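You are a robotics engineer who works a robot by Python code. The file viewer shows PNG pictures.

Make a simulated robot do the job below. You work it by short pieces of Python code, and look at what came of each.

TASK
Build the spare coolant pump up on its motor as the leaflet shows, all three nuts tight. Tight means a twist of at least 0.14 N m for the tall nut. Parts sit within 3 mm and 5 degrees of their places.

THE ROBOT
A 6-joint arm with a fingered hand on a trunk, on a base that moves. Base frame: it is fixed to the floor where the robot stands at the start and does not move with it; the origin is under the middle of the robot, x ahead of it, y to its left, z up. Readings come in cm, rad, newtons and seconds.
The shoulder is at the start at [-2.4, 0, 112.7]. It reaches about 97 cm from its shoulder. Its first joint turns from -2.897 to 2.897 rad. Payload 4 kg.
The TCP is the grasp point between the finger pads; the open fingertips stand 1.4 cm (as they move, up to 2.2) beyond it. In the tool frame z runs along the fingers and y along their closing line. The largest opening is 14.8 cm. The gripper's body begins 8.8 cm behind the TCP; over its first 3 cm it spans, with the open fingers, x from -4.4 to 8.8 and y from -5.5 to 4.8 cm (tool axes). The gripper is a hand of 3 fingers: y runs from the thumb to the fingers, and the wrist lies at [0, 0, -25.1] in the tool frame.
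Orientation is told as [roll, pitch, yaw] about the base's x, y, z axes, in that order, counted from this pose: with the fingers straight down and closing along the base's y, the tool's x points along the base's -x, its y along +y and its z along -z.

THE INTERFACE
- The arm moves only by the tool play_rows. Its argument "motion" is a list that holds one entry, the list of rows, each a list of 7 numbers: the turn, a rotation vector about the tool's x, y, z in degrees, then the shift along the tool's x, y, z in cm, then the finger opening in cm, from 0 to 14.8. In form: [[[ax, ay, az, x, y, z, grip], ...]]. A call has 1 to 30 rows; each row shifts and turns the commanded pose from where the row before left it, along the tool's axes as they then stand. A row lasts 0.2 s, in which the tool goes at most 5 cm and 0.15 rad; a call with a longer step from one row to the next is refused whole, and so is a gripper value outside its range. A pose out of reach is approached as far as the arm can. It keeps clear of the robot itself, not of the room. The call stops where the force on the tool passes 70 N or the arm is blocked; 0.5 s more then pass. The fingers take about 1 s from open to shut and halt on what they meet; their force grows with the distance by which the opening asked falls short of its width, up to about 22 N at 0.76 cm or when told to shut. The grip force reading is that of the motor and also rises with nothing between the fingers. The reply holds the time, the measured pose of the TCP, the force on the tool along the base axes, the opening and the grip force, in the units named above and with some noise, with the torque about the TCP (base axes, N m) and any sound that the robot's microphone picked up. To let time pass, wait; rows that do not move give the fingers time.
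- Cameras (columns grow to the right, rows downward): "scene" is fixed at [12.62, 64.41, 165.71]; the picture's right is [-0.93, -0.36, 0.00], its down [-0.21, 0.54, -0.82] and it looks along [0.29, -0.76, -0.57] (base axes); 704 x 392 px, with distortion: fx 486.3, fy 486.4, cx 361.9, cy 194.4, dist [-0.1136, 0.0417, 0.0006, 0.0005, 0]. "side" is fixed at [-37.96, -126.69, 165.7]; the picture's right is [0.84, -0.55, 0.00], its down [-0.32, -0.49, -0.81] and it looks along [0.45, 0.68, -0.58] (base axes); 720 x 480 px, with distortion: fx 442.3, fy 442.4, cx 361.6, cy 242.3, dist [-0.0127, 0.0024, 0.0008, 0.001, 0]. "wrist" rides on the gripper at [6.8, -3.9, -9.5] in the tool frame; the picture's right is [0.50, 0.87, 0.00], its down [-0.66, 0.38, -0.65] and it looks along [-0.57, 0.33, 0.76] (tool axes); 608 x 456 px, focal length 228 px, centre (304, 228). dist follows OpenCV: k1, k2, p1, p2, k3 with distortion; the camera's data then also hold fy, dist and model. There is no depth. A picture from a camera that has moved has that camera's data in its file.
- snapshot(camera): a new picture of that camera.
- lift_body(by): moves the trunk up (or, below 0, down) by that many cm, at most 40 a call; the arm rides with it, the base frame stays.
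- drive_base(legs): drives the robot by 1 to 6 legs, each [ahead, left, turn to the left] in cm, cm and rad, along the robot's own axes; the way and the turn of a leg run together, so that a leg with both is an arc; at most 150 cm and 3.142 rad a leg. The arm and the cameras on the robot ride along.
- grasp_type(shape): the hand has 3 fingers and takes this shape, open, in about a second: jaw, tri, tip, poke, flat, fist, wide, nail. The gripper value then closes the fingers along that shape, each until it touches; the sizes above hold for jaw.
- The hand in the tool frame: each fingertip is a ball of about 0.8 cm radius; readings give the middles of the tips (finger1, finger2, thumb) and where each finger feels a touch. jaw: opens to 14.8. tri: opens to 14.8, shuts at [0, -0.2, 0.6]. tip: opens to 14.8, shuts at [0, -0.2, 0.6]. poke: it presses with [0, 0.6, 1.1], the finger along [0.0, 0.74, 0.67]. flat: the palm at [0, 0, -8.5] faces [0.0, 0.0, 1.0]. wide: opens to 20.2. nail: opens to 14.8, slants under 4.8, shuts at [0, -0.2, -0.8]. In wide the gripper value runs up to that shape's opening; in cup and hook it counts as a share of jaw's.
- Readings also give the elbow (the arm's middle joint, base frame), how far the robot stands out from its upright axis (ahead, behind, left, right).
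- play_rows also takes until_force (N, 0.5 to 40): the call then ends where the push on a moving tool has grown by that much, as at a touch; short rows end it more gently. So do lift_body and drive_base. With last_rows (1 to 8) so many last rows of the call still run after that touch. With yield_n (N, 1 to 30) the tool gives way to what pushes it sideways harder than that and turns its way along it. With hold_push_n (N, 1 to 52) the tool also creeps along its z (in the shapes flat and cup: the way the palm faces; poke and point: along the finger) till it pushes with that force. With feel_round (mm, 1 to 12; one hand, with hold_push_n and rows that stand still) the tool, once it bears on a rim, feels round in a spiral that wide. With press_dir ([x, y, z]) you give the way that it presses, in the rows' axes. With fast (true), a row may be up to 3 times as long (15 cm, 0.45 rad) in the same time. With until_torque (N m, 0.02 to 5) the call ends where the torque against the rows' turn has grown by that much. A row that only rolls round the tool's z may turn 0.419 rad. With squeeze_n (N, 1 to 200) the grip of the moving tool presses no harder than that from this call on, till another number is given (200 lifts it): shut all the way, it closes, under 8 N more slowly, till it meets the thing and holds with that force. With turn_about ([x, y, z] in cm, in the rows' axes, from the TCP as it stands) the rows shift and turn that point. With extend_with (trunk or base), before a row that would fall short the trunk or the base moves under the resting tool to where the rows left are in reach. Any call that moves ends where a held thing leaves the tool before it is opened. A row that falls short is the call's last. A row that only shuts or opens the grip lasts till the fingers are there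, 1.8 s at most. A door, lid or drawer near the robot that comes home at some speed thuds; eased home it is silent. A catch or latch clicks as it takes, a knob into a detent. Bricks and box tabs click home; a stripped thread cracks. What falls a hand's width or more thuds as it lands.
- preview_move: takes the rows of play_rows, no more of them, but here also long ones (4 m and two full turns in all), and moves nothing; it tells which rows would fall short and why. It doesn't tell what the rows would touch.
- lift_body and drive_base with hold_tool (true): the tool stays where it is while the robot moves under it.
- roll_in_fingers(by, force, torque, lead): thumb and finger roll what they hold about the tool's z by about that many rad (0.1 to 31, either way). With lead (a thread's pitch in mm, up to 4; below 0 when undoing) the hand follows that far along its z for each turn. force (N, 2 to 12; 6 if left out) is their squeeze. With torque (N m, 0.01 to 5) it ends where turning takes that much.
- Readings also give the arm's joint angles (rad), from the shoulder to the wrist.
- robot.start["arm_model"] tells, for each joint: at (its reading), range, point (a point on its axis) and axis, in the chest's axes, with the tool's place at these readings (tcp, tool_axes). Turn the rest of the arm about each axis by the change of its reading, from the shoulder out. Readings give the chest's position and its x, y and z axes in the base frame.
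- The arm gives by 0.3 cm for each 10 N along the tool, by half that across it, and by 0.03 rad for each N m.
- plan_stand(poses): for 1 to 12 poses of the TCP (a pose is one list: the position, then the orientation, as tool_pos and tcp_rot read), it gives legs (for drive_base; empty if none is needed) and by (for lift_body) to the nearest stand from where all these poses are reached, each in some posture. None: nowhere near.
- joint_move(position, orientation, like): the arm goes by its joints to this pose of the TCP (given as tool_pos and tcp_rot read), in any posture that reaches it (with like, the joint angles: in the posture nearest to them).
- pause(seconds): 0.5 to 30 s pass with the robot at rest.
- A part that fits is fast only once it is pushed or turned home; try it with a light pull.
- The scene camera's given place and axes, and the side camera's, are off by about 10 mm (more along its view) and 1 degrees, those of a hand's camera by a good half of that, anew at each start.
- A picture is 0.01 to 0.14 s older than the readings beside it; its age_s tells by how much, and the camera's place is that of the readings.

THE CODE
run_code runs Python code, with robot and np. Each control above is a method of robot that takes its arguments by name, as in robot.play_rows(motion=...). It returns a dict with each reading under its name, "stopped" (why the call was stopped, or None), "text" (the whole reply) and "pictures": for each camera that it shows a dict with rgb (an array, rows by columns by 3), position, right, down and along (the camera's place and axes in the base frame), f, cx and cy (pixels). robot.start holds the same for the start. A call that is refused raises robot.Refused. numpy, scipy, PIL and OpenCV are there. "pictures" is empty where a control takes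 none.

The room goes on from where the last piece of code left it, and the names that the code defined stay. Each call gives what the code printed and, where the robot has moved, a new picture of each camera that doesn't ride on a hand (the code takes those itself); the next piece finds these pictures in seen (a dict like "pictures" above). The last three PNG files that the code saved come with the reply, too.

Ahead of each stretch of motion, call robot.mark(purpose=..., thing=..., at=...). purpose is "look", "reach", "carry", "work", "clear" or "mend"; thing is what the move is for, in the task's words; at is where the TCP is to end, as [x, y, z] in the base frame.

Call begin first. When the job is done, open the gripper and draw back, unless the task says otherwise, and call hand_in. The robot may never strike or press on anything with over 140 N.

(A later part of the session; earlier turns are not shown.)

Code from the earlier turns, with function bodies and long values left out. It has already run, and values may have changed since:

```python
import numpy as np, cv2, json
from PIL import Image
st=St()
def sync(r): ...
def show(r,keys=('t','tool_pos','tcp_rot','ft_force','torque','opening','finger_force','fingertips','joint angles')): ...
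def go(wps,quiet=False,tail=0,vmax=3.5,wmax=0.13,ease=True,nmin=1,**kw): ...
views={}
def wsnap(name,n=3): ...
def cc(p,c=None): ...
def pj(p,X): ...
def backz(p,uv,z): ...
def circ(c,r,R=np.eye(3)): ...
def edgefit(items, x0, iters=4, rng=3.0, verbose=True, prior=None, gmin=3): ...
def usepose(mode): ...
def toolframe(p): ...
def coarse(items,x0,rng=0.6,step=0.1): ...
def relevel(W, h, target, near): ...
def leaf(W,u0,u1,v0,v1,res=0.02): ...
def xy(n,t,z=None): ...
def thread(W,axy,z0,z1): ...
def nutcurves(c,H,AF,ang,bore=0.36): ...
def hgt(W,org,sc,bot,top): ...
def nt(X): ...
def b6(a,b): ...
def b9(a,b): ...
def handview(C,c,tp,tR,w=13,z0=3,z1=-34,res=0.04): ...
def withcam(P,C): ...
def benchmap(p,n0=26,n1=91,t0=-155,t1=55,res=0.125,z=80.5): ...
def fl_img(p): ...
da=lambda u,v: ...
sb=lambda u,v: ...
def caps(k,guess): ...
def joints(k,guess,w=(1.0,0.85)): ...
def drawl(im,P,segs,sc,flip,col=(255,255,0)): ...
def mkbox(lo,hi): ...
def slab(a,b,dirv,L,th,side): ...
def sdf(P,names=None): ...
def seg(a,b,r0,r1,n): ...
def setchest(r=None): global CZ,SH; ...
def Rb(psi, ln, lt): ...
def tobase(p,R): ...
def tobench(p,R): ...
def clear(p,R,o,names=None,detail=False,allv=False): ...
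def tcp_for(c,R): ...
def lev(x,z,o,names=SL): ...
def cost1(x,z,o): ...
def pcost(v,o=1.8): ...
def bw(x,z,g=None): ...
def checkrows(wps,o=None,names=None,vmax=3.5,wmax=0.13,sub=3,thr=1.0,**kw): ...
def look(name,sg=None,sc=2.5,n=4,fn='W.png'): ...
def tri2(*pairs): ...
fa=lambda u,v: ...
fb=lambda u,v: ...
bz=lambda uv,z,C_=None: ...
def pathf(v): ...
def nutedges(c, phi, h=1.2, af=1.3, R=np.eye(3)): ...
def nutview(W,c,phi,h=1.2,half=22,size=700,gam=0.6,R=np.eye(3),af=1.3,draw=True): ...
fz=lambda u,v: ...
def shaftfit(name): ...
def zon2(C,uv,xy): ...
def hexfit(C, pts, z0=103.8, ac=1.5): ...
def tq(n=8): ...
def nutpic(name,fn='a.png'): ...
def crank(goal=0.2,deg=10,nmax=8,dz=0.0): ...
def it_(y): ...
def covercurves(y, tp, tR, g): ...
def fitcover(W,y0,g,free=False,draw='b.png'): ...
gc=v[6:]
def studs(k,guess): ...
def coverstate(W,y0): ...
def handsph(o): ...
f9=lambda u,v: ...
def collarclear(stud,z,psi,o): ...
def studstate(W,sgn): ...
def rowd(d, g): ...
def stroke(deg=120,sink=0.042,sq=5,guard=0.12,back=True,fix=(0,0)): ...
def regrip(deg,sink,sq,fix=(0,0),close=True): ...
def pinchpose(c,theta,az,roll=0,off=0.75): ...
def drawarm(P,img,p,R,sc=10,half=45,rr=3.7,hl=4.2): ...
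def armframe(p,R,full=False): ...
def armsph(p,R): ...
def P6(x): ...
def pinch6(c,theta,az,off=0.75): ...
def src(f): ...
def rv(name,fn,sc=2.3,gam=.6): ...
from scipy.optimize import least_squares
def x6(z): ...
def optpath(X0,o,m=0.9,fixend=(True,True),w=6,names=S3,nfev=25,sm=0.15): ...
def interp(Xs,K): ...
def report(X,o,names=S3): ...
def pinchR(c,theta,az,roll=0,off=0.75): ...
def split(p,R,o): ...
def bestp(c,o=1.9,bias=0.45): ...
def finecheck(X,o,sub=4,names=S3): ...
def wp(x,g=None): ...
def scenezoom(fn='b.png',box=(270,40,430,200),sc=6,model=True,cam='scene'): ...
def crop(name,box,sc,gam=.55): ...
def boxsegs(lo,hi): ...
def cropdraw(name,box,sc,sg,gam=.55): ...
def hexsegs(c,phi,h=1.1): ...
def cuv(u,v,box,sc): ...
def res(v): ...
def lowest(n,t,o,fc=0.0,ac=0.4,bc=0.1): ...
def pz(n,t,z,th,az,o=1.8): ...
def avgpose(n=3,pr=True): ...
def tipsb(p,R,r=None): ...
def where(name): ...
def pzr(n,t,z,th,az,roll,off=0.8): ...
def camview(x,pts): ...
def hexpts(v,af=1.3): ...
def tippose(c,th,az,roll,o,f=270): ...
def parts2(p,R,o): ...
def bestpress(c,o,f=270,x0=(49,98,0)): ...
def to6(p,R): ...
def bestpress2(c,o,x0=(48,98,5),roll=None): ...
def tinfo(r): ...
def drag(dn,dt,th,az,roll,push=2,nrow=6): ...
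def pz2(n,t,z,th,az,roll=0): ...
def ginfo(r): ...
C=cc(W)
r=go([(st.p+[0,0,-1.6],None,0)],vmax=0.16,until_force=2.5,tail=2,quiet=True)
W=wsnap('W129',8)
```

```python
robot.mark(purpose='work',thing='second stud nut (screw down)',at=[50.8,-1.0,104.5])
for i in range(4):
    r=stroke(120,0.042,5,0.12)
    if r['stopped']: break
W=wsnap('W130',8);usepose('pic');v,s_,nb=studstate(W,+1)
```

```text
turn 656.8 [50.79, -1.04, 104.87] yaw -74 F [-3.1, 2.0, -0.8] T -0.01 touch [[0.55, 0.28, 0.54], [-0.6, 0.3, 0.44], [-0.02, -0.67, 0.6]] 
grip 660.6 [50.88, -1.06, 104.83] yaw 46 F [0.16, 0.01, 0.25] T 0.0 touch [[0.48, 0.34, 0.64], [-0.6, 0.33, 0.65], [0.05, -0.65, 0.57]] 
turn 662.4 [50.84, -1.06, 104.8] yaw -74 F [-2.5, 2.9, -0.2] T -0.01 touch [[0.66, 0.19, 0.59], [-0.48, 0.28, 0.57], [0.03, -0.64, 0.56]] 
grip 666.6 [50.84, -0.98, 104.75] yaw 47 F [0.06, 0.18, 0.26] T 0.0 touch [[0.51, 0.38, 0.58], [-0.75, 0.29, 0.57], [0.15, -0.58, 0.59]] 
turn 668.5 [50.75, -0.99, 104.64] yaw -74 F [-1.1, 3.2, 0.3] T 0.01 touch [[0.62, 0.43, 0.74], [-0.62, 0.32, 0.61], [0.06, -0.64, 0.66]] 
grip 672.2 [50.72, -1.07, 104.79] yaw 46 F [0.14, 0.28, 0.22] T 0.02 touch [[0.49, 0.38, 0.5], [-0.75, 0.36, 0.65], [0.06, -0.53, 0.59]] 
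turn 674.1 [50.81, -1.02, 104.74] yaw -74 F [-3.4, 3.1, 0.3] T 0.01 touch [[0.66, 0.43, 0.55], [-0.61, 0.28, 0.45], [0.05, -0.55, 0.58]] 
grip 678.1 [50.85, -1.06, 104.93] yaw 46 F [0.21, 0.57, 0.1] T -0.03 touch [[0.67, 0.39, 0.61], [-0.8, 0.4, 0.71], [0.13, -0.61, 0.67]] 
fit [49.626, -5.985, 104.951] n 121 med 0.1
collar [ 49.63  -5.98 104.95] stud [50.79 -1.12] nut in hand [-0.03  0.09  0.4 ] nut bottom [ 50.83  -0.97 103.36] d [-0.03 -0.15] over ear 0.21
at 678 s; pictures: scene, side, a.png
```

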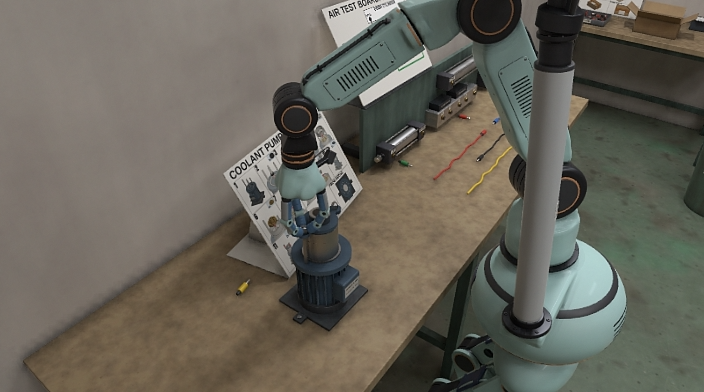

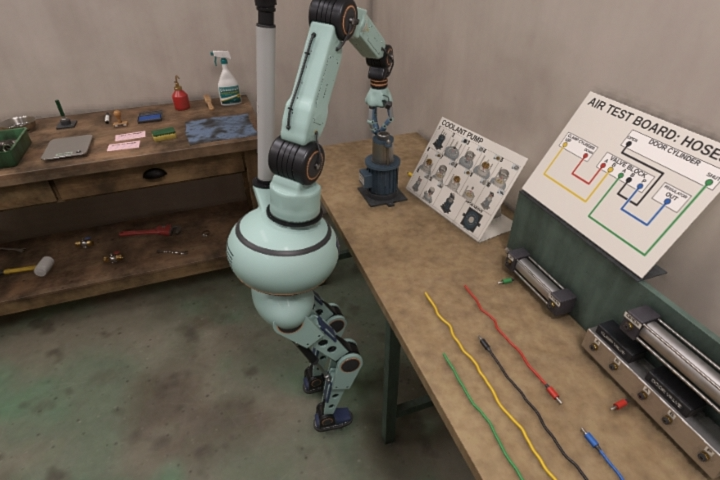

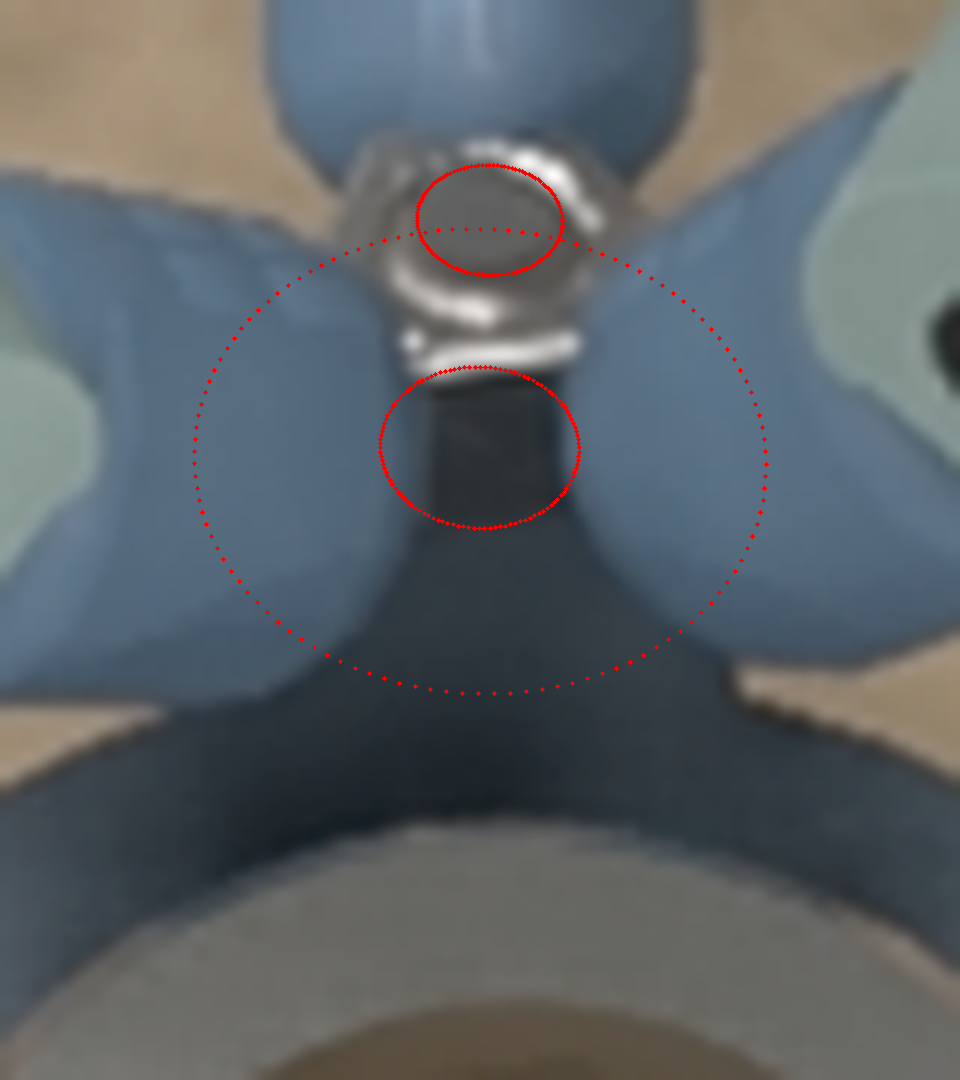

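```python
def stroke2(deg=120,sink=0.042,sq=5,guard=0.12,back=True,ta=(-0.03,0.07,0)):
    r=robot.play_rows(motion=[[[0,0,deg/5,0,0,0,0]]*5],until_torque=guard,squeeze_n=sq);sync(r)
    print('turn',r['t'],r['tool_pos'],'yaw',round(np.degrees(r['tcp_rot'][2])),'F',r['ft_force'],'T',r['torque'][2],'touch',r.get('touch'),(r['stopped'] or '')[:70])
    if r['stopped'] or not back: return r
    return regrip(deg,sink,sq)
for i in range(4):
    r=stroke(120,0.06,5,0.10)
    if r['stopped']: break
W=wsnap('W131',8);usepose('pic');v,s_,nb=studstate(W,+1)
```

```text
turn 679.6 [50.73, -1.03, 104.85] yaw -74 F [-1.6, 1.5, 0.0] T 0.0 touch [[0.69, 0.39, 0.55], [-0.61, 0.29, 0.55], [0.13, -0.61, 0.67]] 
grip 683.7 [50.75, -1.17, 104.64] yaw 47 F [0.13, 0.54, 0.3] T 0.01 touch [[0.41, 0.32, 0.63], [-1.03, 0.69, 1.13], [0.14, -0.61, 0.62]] 
turn 685.5 [50.72, -1.03, 104.76] yaw -74 F [-1.0, 3.8, -0.6] T 0.03 touch [[0.69, 0.44, 0.78], [-0.66, 0.3, 0.58], [0.1, -0.5, 0.61]] 
grip 690.2 [50.82, -1.0, 104.57] yaw 46 F [-0.04, 0.12, 0.28] T -0.03 touch [[0.54, 0.4, 0.61], [-0.71, 0.37, 0.64], [0.11, -0.63, 0.6]] 
turn 691.7 [50.79, -0.91, 104.55] yaw -74 F [-1.8, 2.6, 0.4] T 0.05 touch [[0.69, 0.47, 0.8], [-0.64, 0.19, 0.58], [0.15, -0.67, 0.58]] 
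grip 695.5 [50.83, -1.13, 104.6] yaw 46 F [-0.33, 0.83, 0.7] T 0.01 touch [[0.42, 0.33, 0.54], [-1.01, 0.56, 1.24], [0.15, -0.65, 0.48]] 
turn 696.9 [50.65, -0.88, 104.62] yaw -74 F [-0.6, 3.9, 1.1] T 0.01 touch [[0.72, 0.38, 0.7], [-0.73, 0.21, 0.42], [0.13, -0.66, 0.54]] 
grip 701.9 [50.77, -1.14, 104.73] yaw 46 F [-0.86, 0.8, 0.53] T -0.03 touch [[1.39, 0.46, 1.45], [-0.95, 0.66, 1.12], [0.0, -0.55, 0.49]] 
fit [49.657, -5.974, 104.883] n 121 med 0.1
collar [ 49.66  -5.97 104.88] stud [50.82 -1.11] nut in hand [-0.03  0.09  0.4 ] nut bottom [ 50.79  -1.   103.1 ] d [ 0.04 -0.11] over ear 0.02
at 702 s; pictures: scene, side, a.png
```

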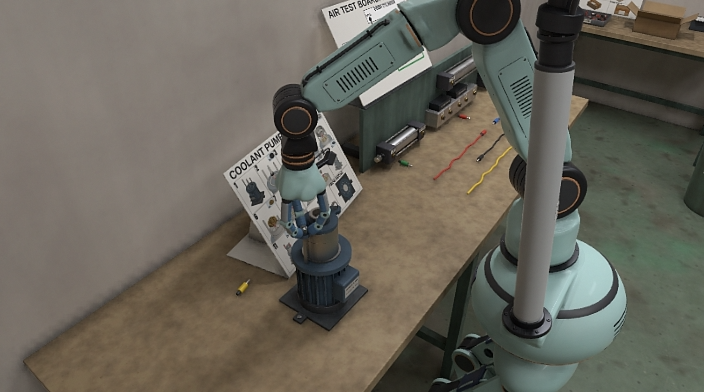

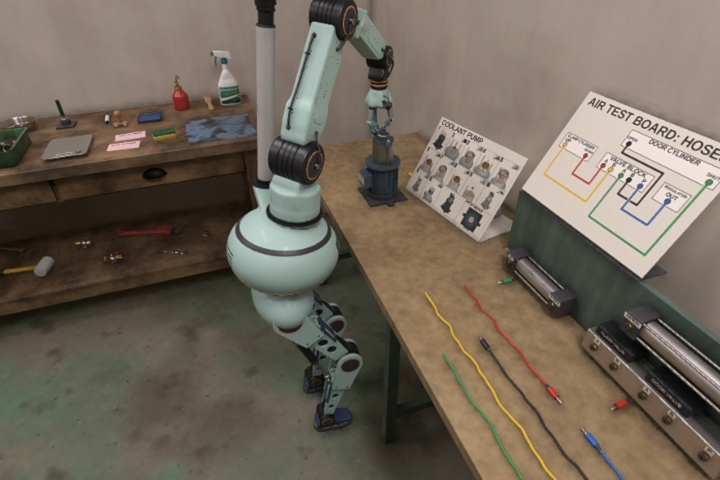

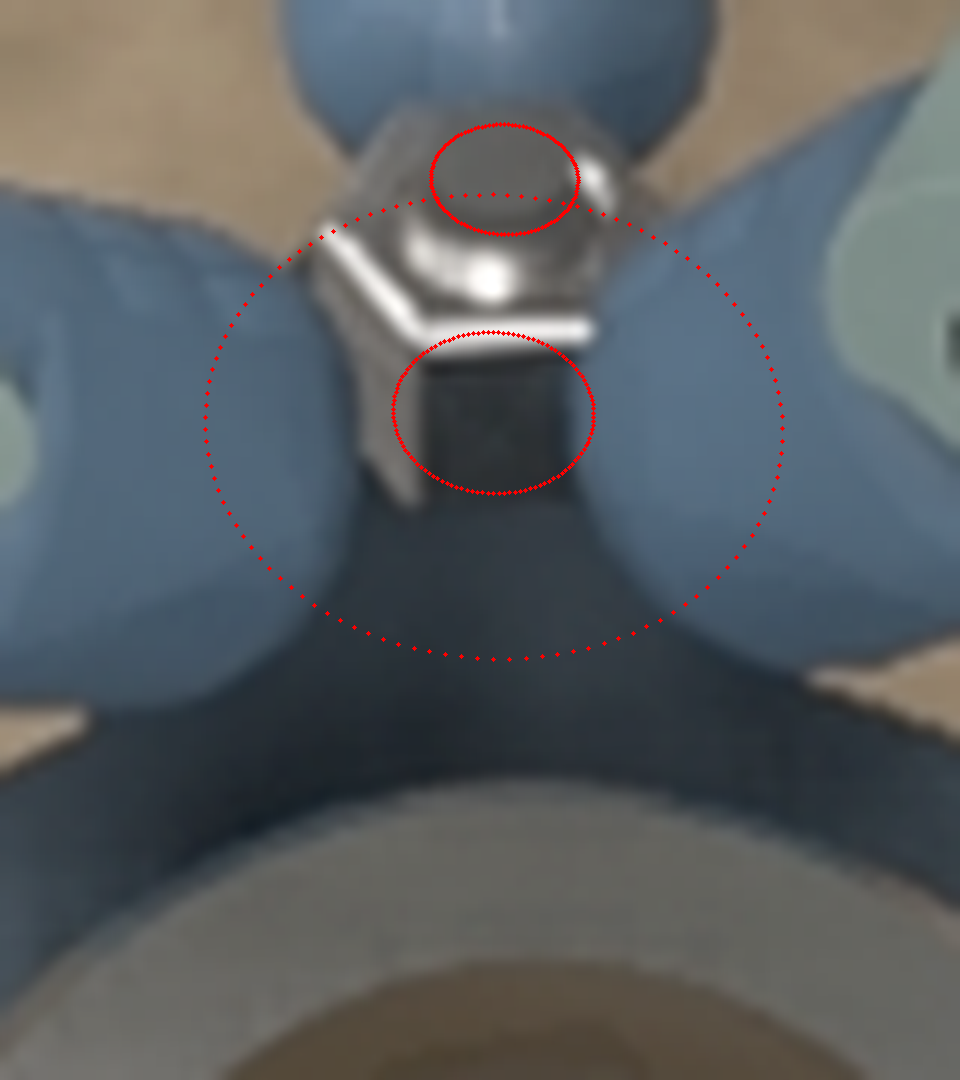

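```python
r=robot.play_rows(motion=[[[0,0,0,0,0,-0.14,0],[0,0,0,0,0,0,0],[0,0,0,0,0,0,0]]],squeeze_n=5);sync(r);ginfo(r)
for i in range(3):
    r=stroke(120,0.03,5,0.08)
    if r['stopped']: break
W=wsnap('W132',8);usepose('pic');v,s_,nb=studstate(W,+1)
```

```text
703.0 z 104.77 gap 2.2 rho [1.32 1.42 1.12] ff 3.2 touch [[0.51, 0.42, 0.48], [-0.7, 0.25, 0.44], [0.02, -0.61, 0.48]] None
F bench [-0.36  0.39 -1.36] tips [[48.47, 10.11, 104.35], [49.68, 12.09, 104.28], [50.67, 10.16, 104.28]] touch [[49.05, 10.44, 104.29], [49.81, 11.4, 104.33], [50.19, 10.35, 104.29]]
turn 704.5 [50.8, -1.08, 104.75] yaw -74 F [-2.5, 1.8, -2.0] T 0.03 touch [[0.6, 0.36, 0.65], [-0.61, 0.05, 0.51], [0.18, -0.63, 0.53]] 
grip 708.9 [50.78, -1.18, 104.64] yaw 46 F [-0.26, 0.15, 0.4] T 0.0 touch [[0.79, 0.49, 1.29], [-0.8, 0.43, 0.55], [0.09, -0.58, 0.62]] 
turn 710.4 [50.8, -0.9, 104.65] yaw -73 F [-1.2, 2.7, -0.2] T 0.02 touch [[0.53, 0.37, 0.6], [-0.6, 0.35, 0.57], [0.15, -0.58, 0.52]] 
grip 714.1 [50.83, -1.17, 104.64] yaw 46 F [0.32, -0.02, 0.09] T -0.02 touch [[0.53, 0.42, 0.64], [-0.86, 0.42, 0.61], [0.13, -0.53, 0.62]] 
turn 715.8 [50.58, -1.01, 104.74] yaw -74 F [-2.9, 0.5, -0.3] T 0.03 touch [[0.61, 0.42, 0.66], [-0.66, 0.3, 0.57], [0.11, -0.46, 0.65]] 
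grip 719.7 [50.84, -1.01, 104.66] yaw 46 F [0.1, 0.39, 0.07] T 0.0 touch [[0.55, 0.38, 0.58], [-0.7, 0.3, 0.52], [0.06, -0.54, 0.64]] 
fit [49.712, -5.968, 104.708] n 121 med 0.107
collar [ 49.71  -5.97 104.71] stud [50.88 -1.11] nut in hand [-0.03  0.09  0.4 ] nut bottom [ 50.88  -1.02 103.02] d [-0.   -0.08] over ear 0.11
at 720 s; pictures: scene, side, a.png
```

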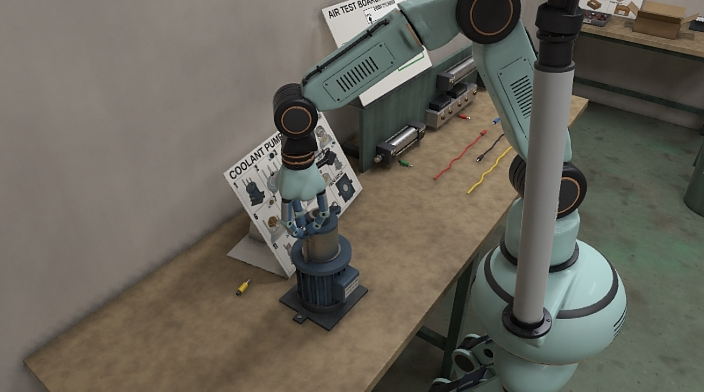

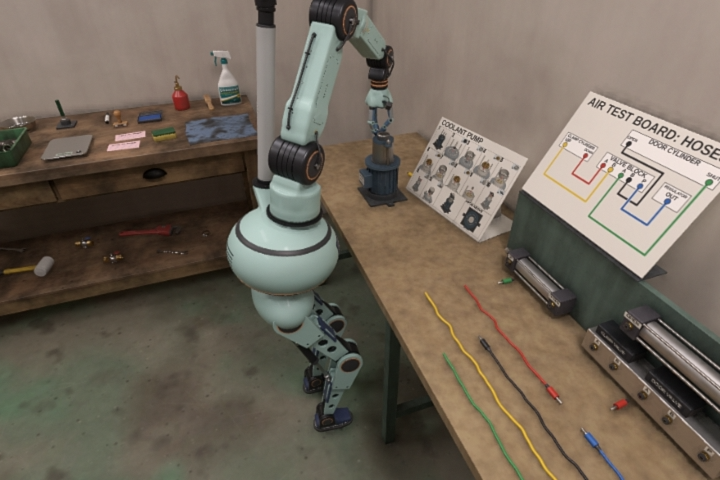

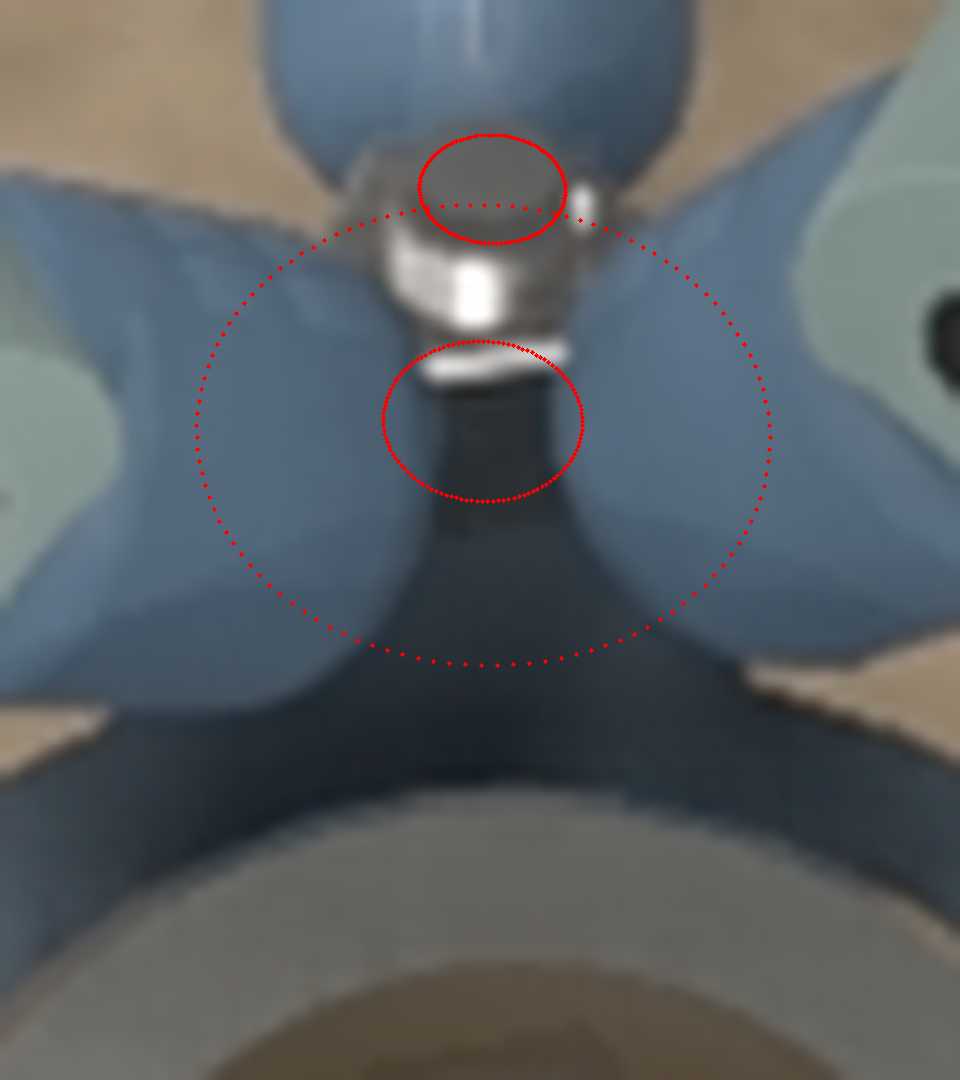

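```python
for i in range(3):
    r=stroke(120,0.07 if i==0 else 0.04,5,0.08)
    if r['stopped']: break
W=wsnap('W133',8);usepose('pic');Image.fromarray(crop('W133',(272,210,352,300),12,.7)).save('a.png');rv('W133','b.png',gam=.8)
```

```text
turn 721.3 [50.79, -1.1, 104.63] yaw -74 F [-2.8, 1.3, -0.4] T 0.07 touch [[0.78, 0.44, 0.67], [-0.6, 0.21, 0.63], [0.19, -0.67, 0.59]] 
grip 725.0 [50.72, -1.02, 104.55] yaw 47 F [-0.04, -0.17, 0.35] T 0.06 touch [[0.54, 0.38, 0.66], [-0.67, 0.35, 0.62], [0.12, -0.65, 0.51]] 
turn 726.5 [50.58, -1.08, 104.56] yaw -73 F [-3.3, 0.8, 0.0] T 0.07 touch [[0.73, 0.3, 0.69], [-0.59, 0.2, 0.57], [-0.12, -0.63, 0.46]] 
grip 731.5 [50.86, -1.22, 104.61] yaw 47 F [-0.1, -0.24, 0.59] T -0.02 touch [[0.63, 0.41, 0.62], [-0.73, 0.5, 0.47], [-0.01, -0.47, 0.46]] 
turn 733.0 [50.4, -1.25, 104.44] yaw -74 F [-9.9, -2.9, 0.3] T 0.07 touch [[0.66, -0.2, 1.05], [-0.6, 0.34, 0.45], None] 
grip 737.6 [50.89, -1.12, 104.4] yaw 46 F [-0.28, 0.79, 0.99] T -0.01 touch [[0.77, 0.36, 0.55], [-0.8, 0.35, 0.5], [-0.1, -0.47, 0.48]]
at 738 s; pictures: scene, side, a.png, b.png
```

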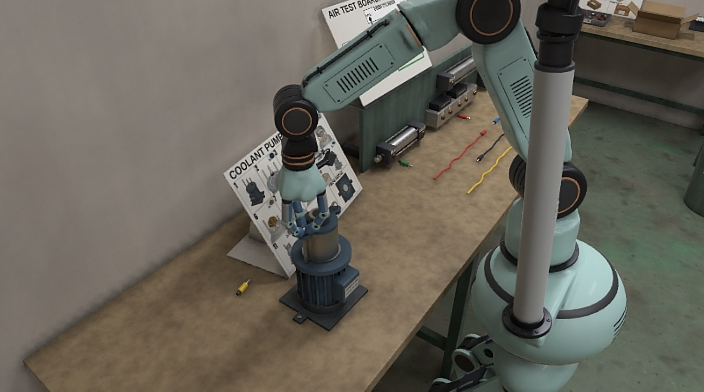

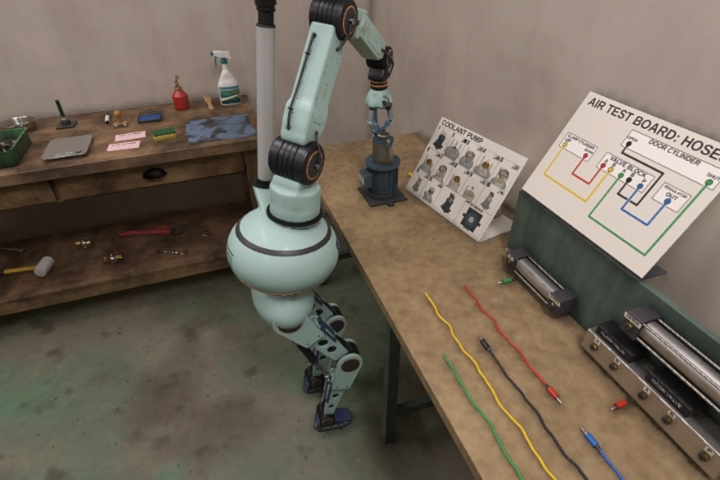

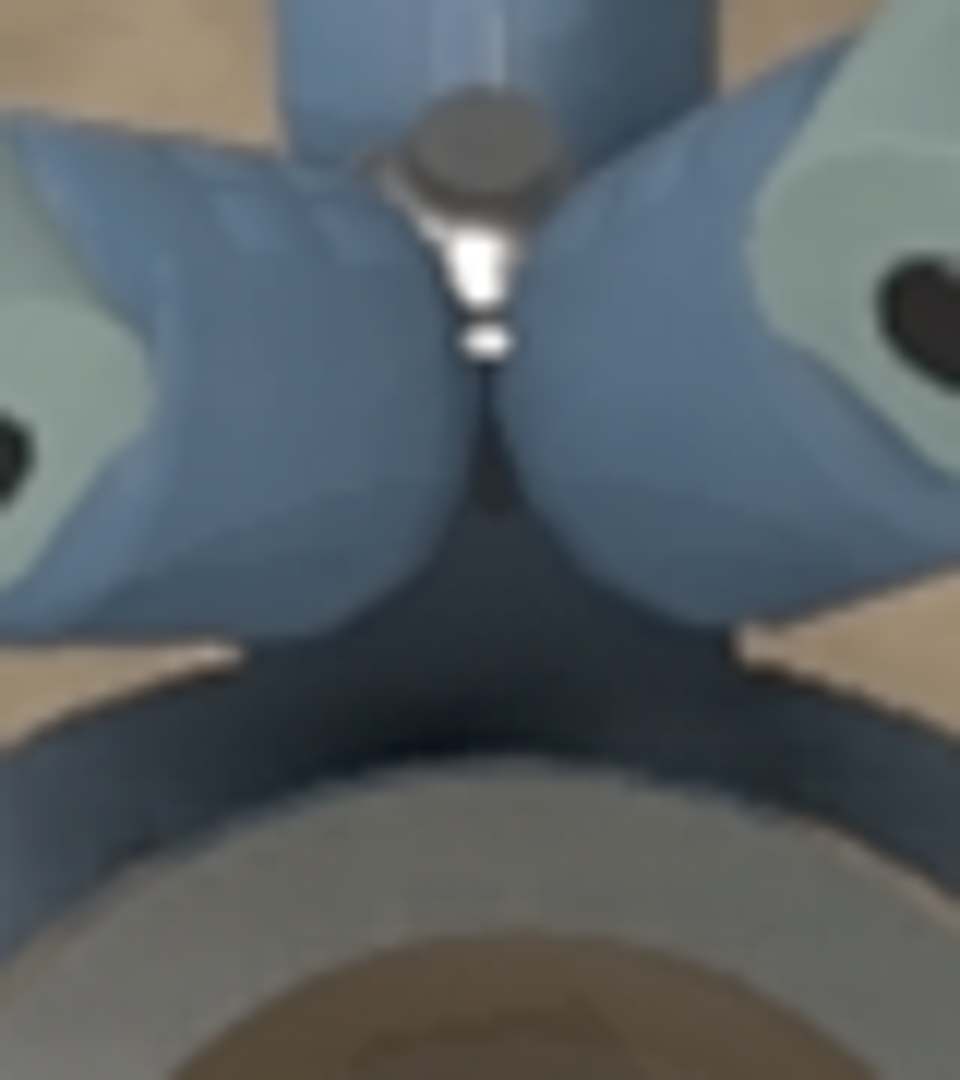

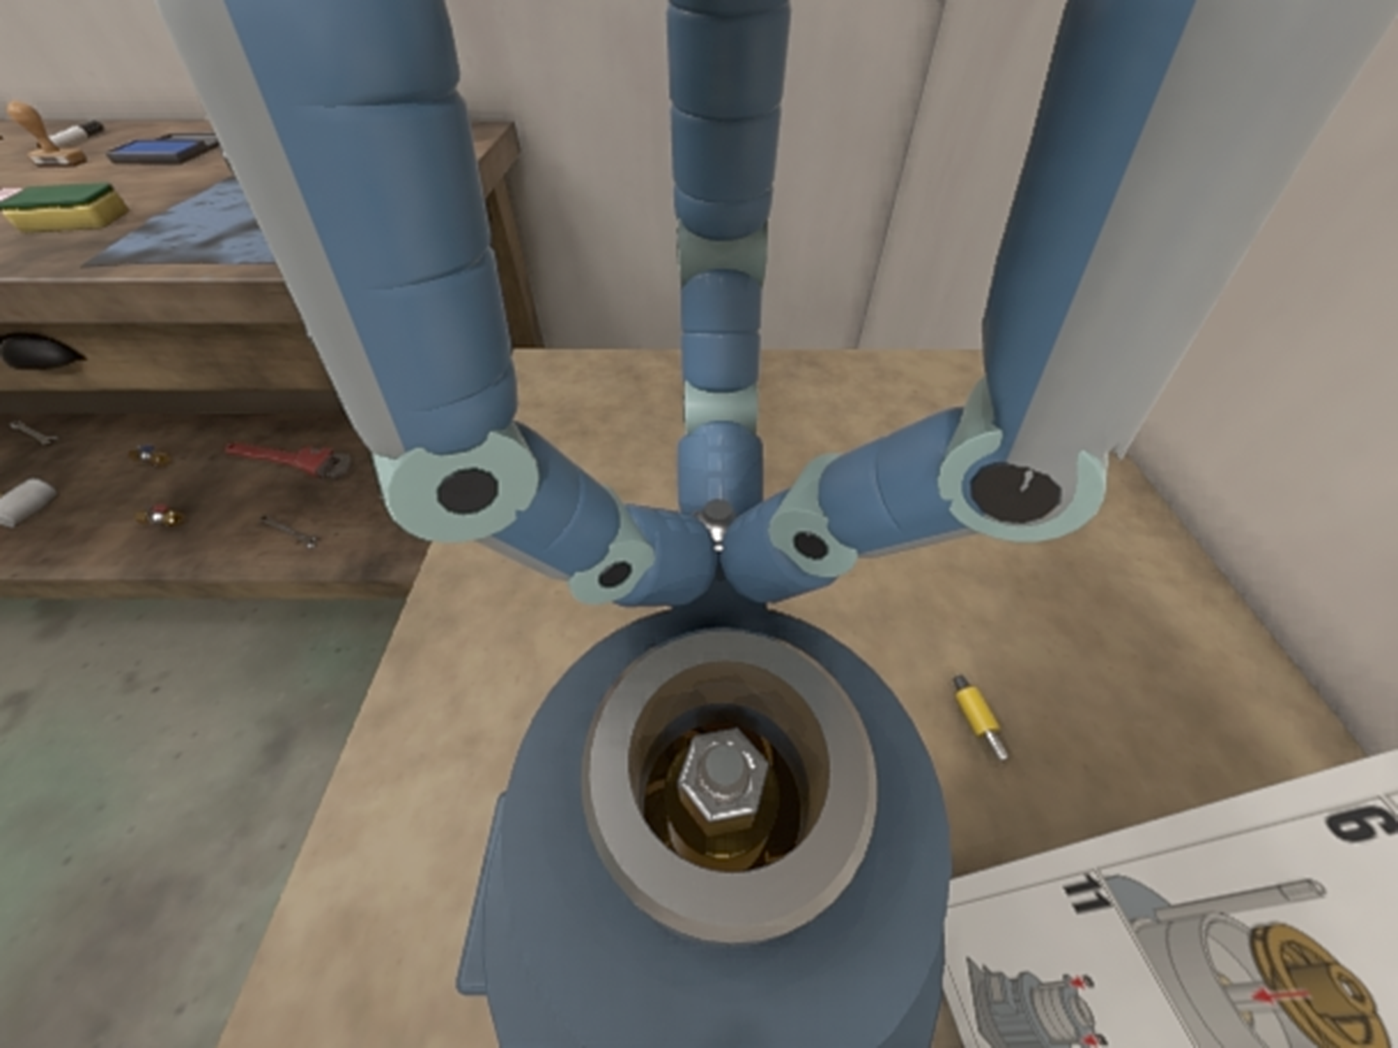

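```python
show(st.last)
r=robot.play_rows(motion=[[[0,0,0,0,0,-0.15,2.1],[0,0,0,0,0,0,2.1],[0,0,0,0,0,0,2.1]]],squeeze_n=5);sync(r);st.grip=2.1;ginfo(r)
W=wsnap('W134',8);usepose('pic');v,s_,nb=studstate(W,+1);Image.fromarray(crop('W134',(272,210,352,300),12,.6)).save('b.png')
```

```text
stopped: None | t=737.6 tool_pos=[50.89, -1.12, 104.4] tcp_rot=[-0.003, -0.006, 0.811] ft_force=[-0.8, 0.4, 0.0] torque=[0.0, 0.04, -0.01] opening=0.75 finger_force=3.6 fingertips=[[0.91, 0.43, 0.4], [-0.9, 0.51, 0.52], [0.0, -0.92, 0.58]] joint angles=[-0.754, 0.291, 0.0, 1.782, -0.11, 0.97, -1.813]
    ['mean force: [-0.28, 0.79, 0.99]', 'touch: [[0.77, 0.36, 0.55], [-0.8, 0.35, 0.5], [-0.1, -0.47, 0.48]]', "joints allow a turn about the tool's z of: [4.712, -1.047]", 'stops so far: 1']
738.5 z 104.59 gap 2.98 rho [1.71 1.82 1.74] ff 0.0 touch None None
F bench [-0.21  0.16  0.08] tips [[48.25, 9.94, 104.13], [49.78, 12.6, 104.05], [51.23, 9.86, 104.0]] touch []
fit [49.747, -5.983, 104.732] n 121 med 0.1
collar [ 49.75  -5.98 104.73] stud [50.91 -1.12] nut in hand [-0.03  0.09  0.4 ] nut bottom [ 50.91  -1.11 103.03] d [ 0.   -0.01] over ear 0.1
at 739 s; pictures: scene, side, a.png, b.png
```

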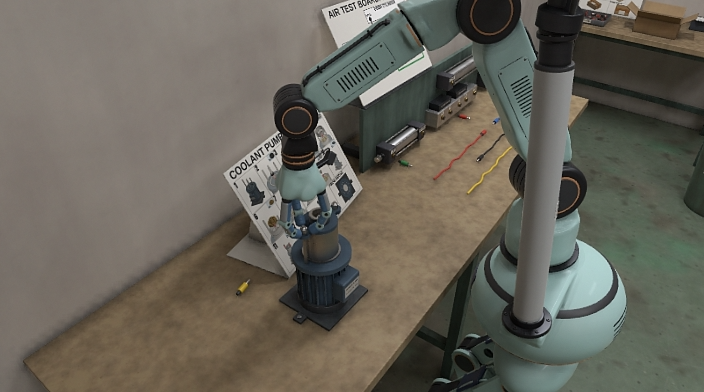

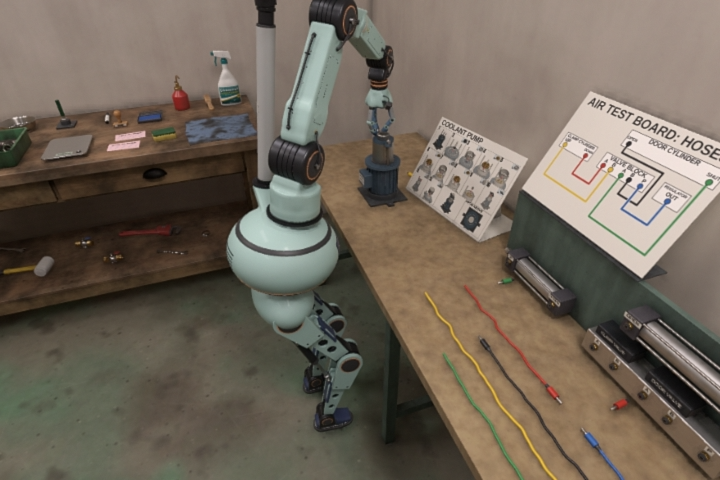

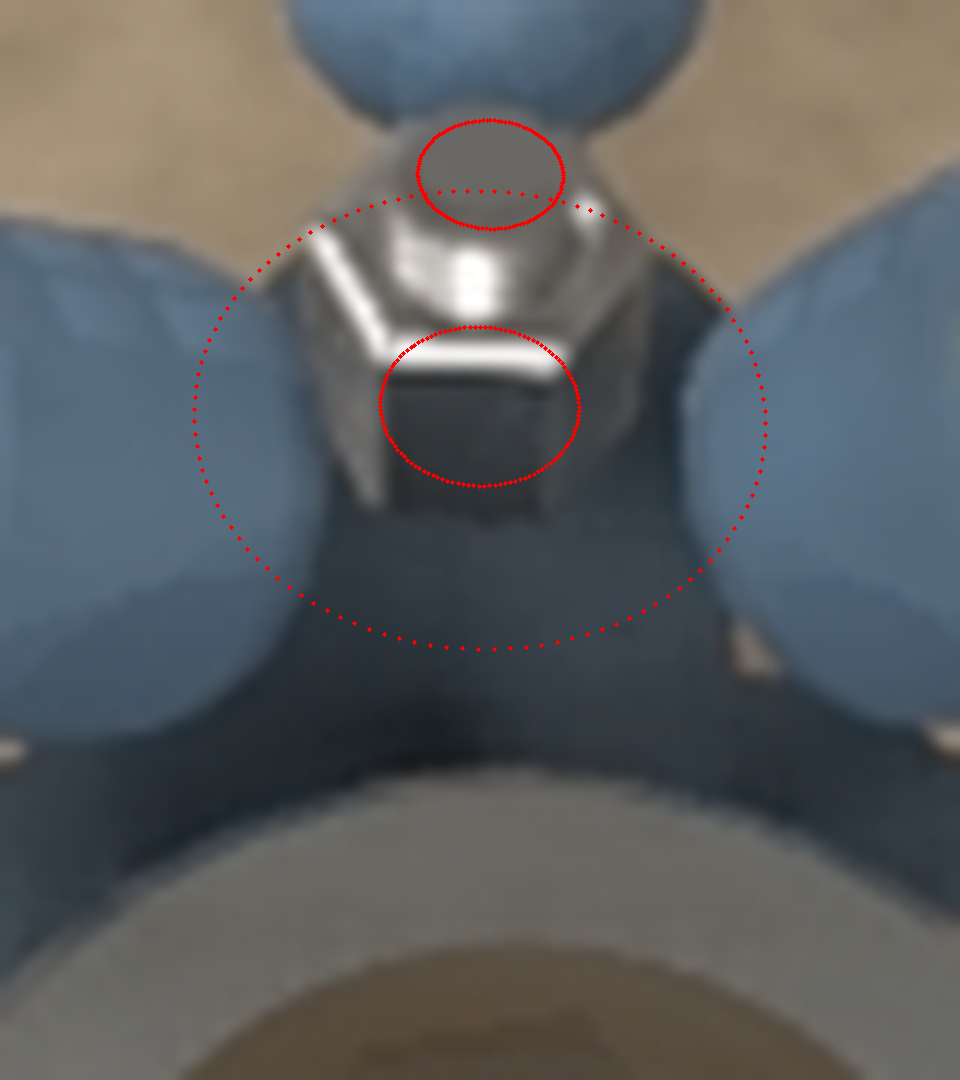

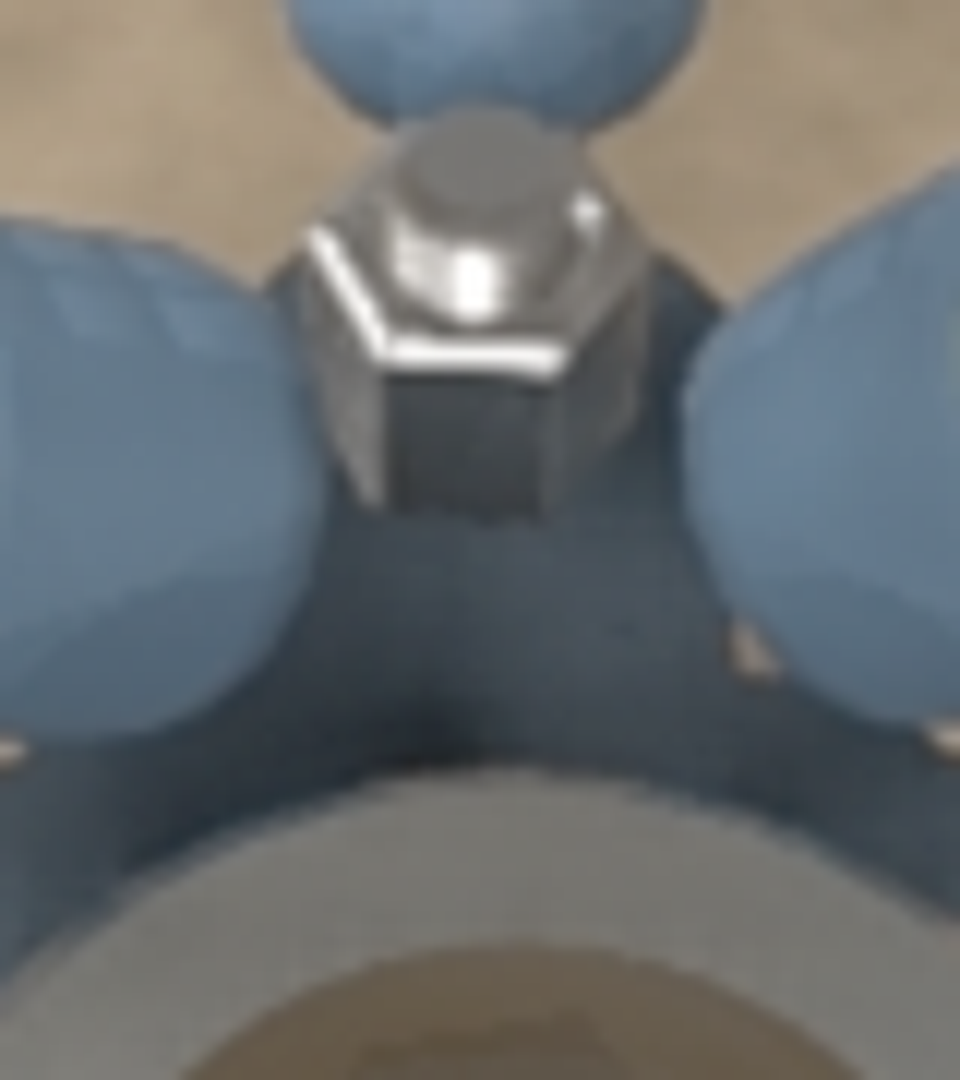

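```python
robot.mark(purpose='work',thing='second stud nut (tighten)',at=[50.85,-1.1,104.4])
r=go([(st.p+[-0.03,0,-0.35],None,2.1)],vmax=0.1,until_force=2,quiet=True);ginfo(r)
r=robot.play_rows(motion=[[[0,0,0,0,0,0,0.]]*3],squeeze_n=200);sync(r);st.grip=0;ginfo(r);print(r['fingertips'],r['torque'])
Image.fromarray(crop(wsnap('W135',4) and 'W135',(272,210,352,300),12,.6)).save('a.png')
```

```text
740.1 z 104.16 gap 3.15 rho [1.71 1.82 1.88] ff 0.1 touch None None
F bench [0.93 0.43 0.4 ] tips [[48.14, 9.86, 103.7], [49.67, 12.51, 103.62], [51.28, 9.78, 103.56]] touch []
741.4 z 104.34 gap 1.71 rho [1.03 1.   0.82] ff 22.1 touch [[0.71, 0.25, 0.81], [-0.62, 0.32, 0.55], [0.02, -0.59, 0.27]] None
F bench [0.27 2.06 2.61] tips [[48.77, 10.52, 104.04], [49.72, 11.96, 103.87], [50.48, 10.67, 104.07]] touch [[49.13, 10.47, 103.53], [49.74, 11.66, 103.79], [50.21, 10.64, 104.07]]
[[0.85, 0.59, 0.29], [-0.87, 0.49, 0.47], [-0.14, -0.81, 0.27]] [-0.01, 0.08, -0.05]
at 741 s; pictures: scene, side, a.png
```

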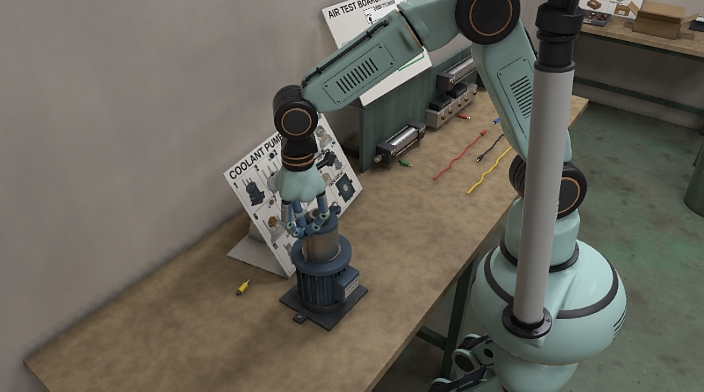

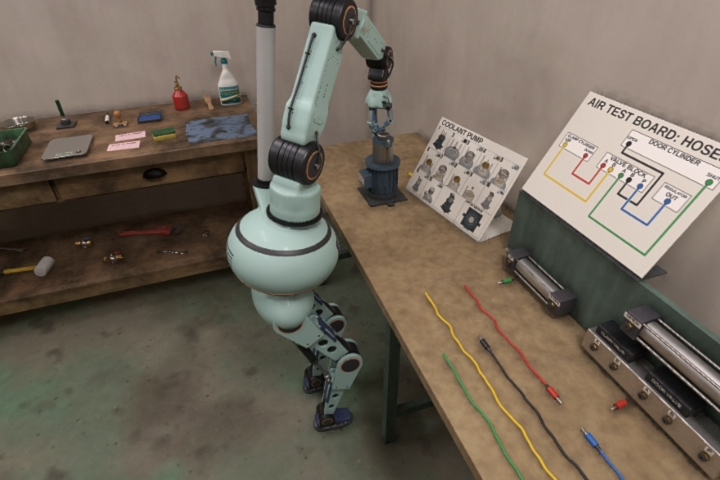

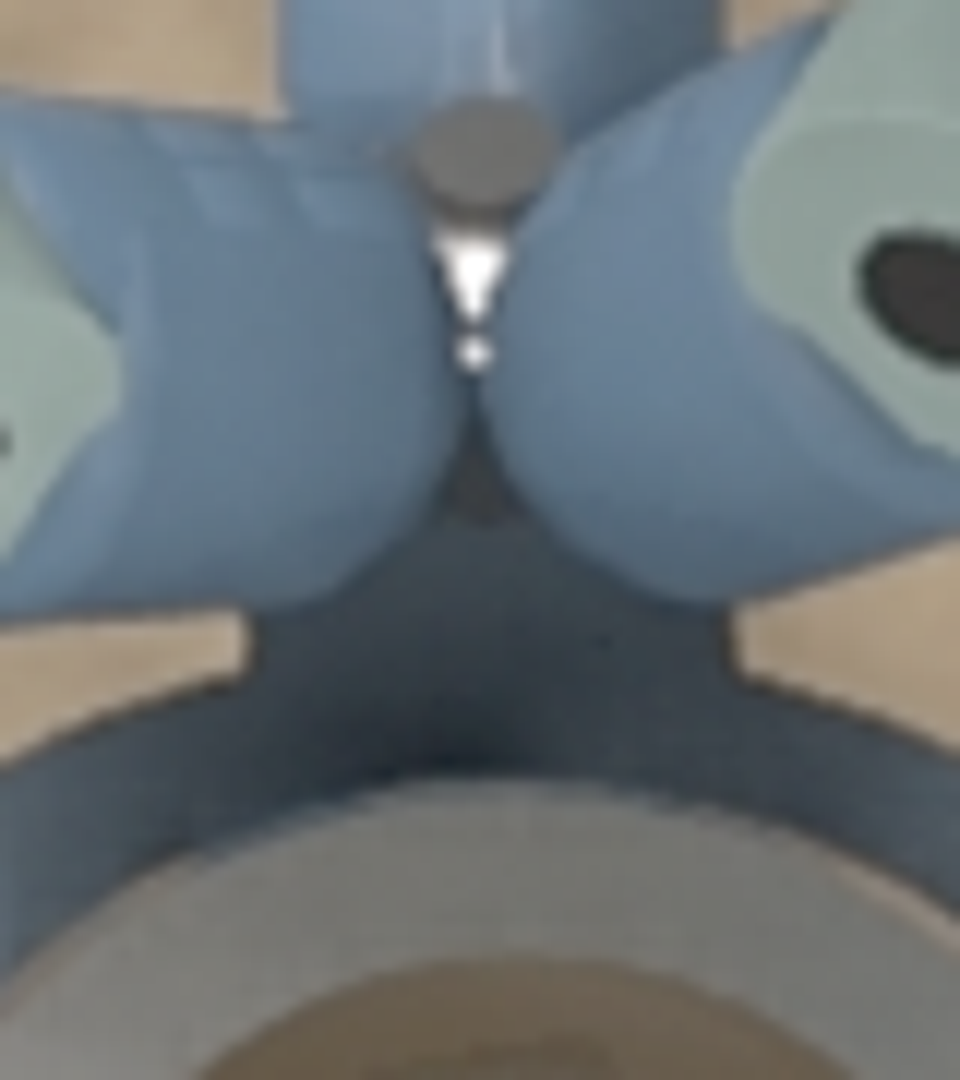

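```python
robot.mark(purpose='mend',thing='second stud nut (grip lower)',at=[50.85,-1.1,104.3])
print(st.last['text'])
r=robot.play_rows(motion=[[[0,0,0,0,0,0,2.1]]*3],squeeze_n=5);sync(r);st.grip=2.1;ginfo(r)
W=wsnap('W136',8);usepose('pic');v,s_,nb=studstate(W,+1);Image.fromarray(crop('W136',(272,210,352,300),12,.6)).save('b.png')
def nutintool(W,pix):
    C=cc(W);tp,tR=toolframe(W);cor=np.array([fz(*q) for q in pix if q is not None]);ok=[q is not None for q in pix]
    def P(v): return np.array([[v[0]+.7506*np.cos(np.radians(v[3]-60*k)),v[1]+.7506*np.sin(np.radians(v[3]-60*k)),v[2]] for k in range(6)])
    s=least_squares(lambda v:(pj(C,tp+P(v)@tR.T)[0][ok]-cor).ravel(),[0,0,.5,60]);print('nut top in tool',s.x.round(2),np.abs(s.fun).max().round(2))
for k in ('W131','W132','W133','W134','W135','W136'):
    W_=views[k];C=cc(W_);tp,tR=toolframe(W_)
    def it_(v,mask=True): 
        X=circ(v[:3],gc[2]);return [(C,X,np.ones(len(X),bool))]
    v=edgefit(it_,coarse(it_,[49.7,-5.98,104.75],0.2),iters=6,rng=2,verbose=False);print(k,'collar in tool',(tR.T@(v-tp)).round(2),'tool z',W_['tp'][2],'pic z',tp[2].round(2))
```

```text
t: 741.4
tool_pos: [50.89, -0.86, 104.34]
tcp_rot: [-0.001, -0.006, 0.811]
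ft_force: [0.8, 2.8, 4.4]
mean force: [0.74, 1.94, 2.61]
torque: [-0.01, 0.08, -0.05]
opening: 1.05
finger_force: 22.1
shape: tip
fingertips: [[0.85, 0.59, 0.29], [-0.87, 0.49, 0.47], [-0.14, -0.81, 0.27]]
touch: [[0.71, 0.25, 0.81], [-0.62, 0.32, 0.55], [0.02, -0.59, 0.27]]
joint angles: [-0.754, 0.293, 0.0, 1.78, -0.108, 0.969, -1.813]
elbow: [24.65, -17.42, 145.85]
joints allow a turn about the tool's z of: [4.712, -1.047]
trunk travel left (down, up): [-27.6, 4.0]
robot x, y, heading: [10.3, -24.08, -0.24]
stands out: [39.9, 27.7, 37.8, 26.0]
chest position: [4.77, -22.51, 113.12]
chest axes: [[0.9625, -0.238, -0.1305], [0.24, 0.9708, -0.0003], [0.1268, -0.0311, 0.9914]]
stops so far: 1
743.4 z 104.34 gap 3.05 rho [1.71 1.83 1.8 ] ff 0.0 touch None None
F bench [0.24 0.22 0.66] tips [[48.23, 10.12, 103.79], [49.73, 12.78, 103.72], [51.28, 10.06, 103.73]] touch []
fit [49.755, -5.944, 104.763] n 121 med 0.101
collar [ 49.75  -5.94 104.76] stud [50.92 -1.08] nut in hand [-0.03  0.09  0.4 ] nut bottom [ 50.96  -0.95 102.85] d [-0.04 -0.13] over ear -0.11
W131 collar in tool [ 4.35 -2.53 -0.28] tool z 104.73 pic z 104.6
W132 collar in tool [ 4.36 -2.46 -0.21] tool z 104.66 pic z 104.52
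W133 collar in tool [ 4.31 -2.43 -0.33] tool z 104.4 pic z 104.48
W134 collar in tool [ 4.3  -2.42 -0.21] tool z 104.59 pic z 104.53
W135 collar in tool [ 4.42 -2.49 -0.41] tool z 104.34 pic z 104.35
W136 collar in tool [ 4.42 -2.48 -0.42] tool z 104.34 pic z 104.35
at 743 s; pictures: scene, side, a.png, b.png
```

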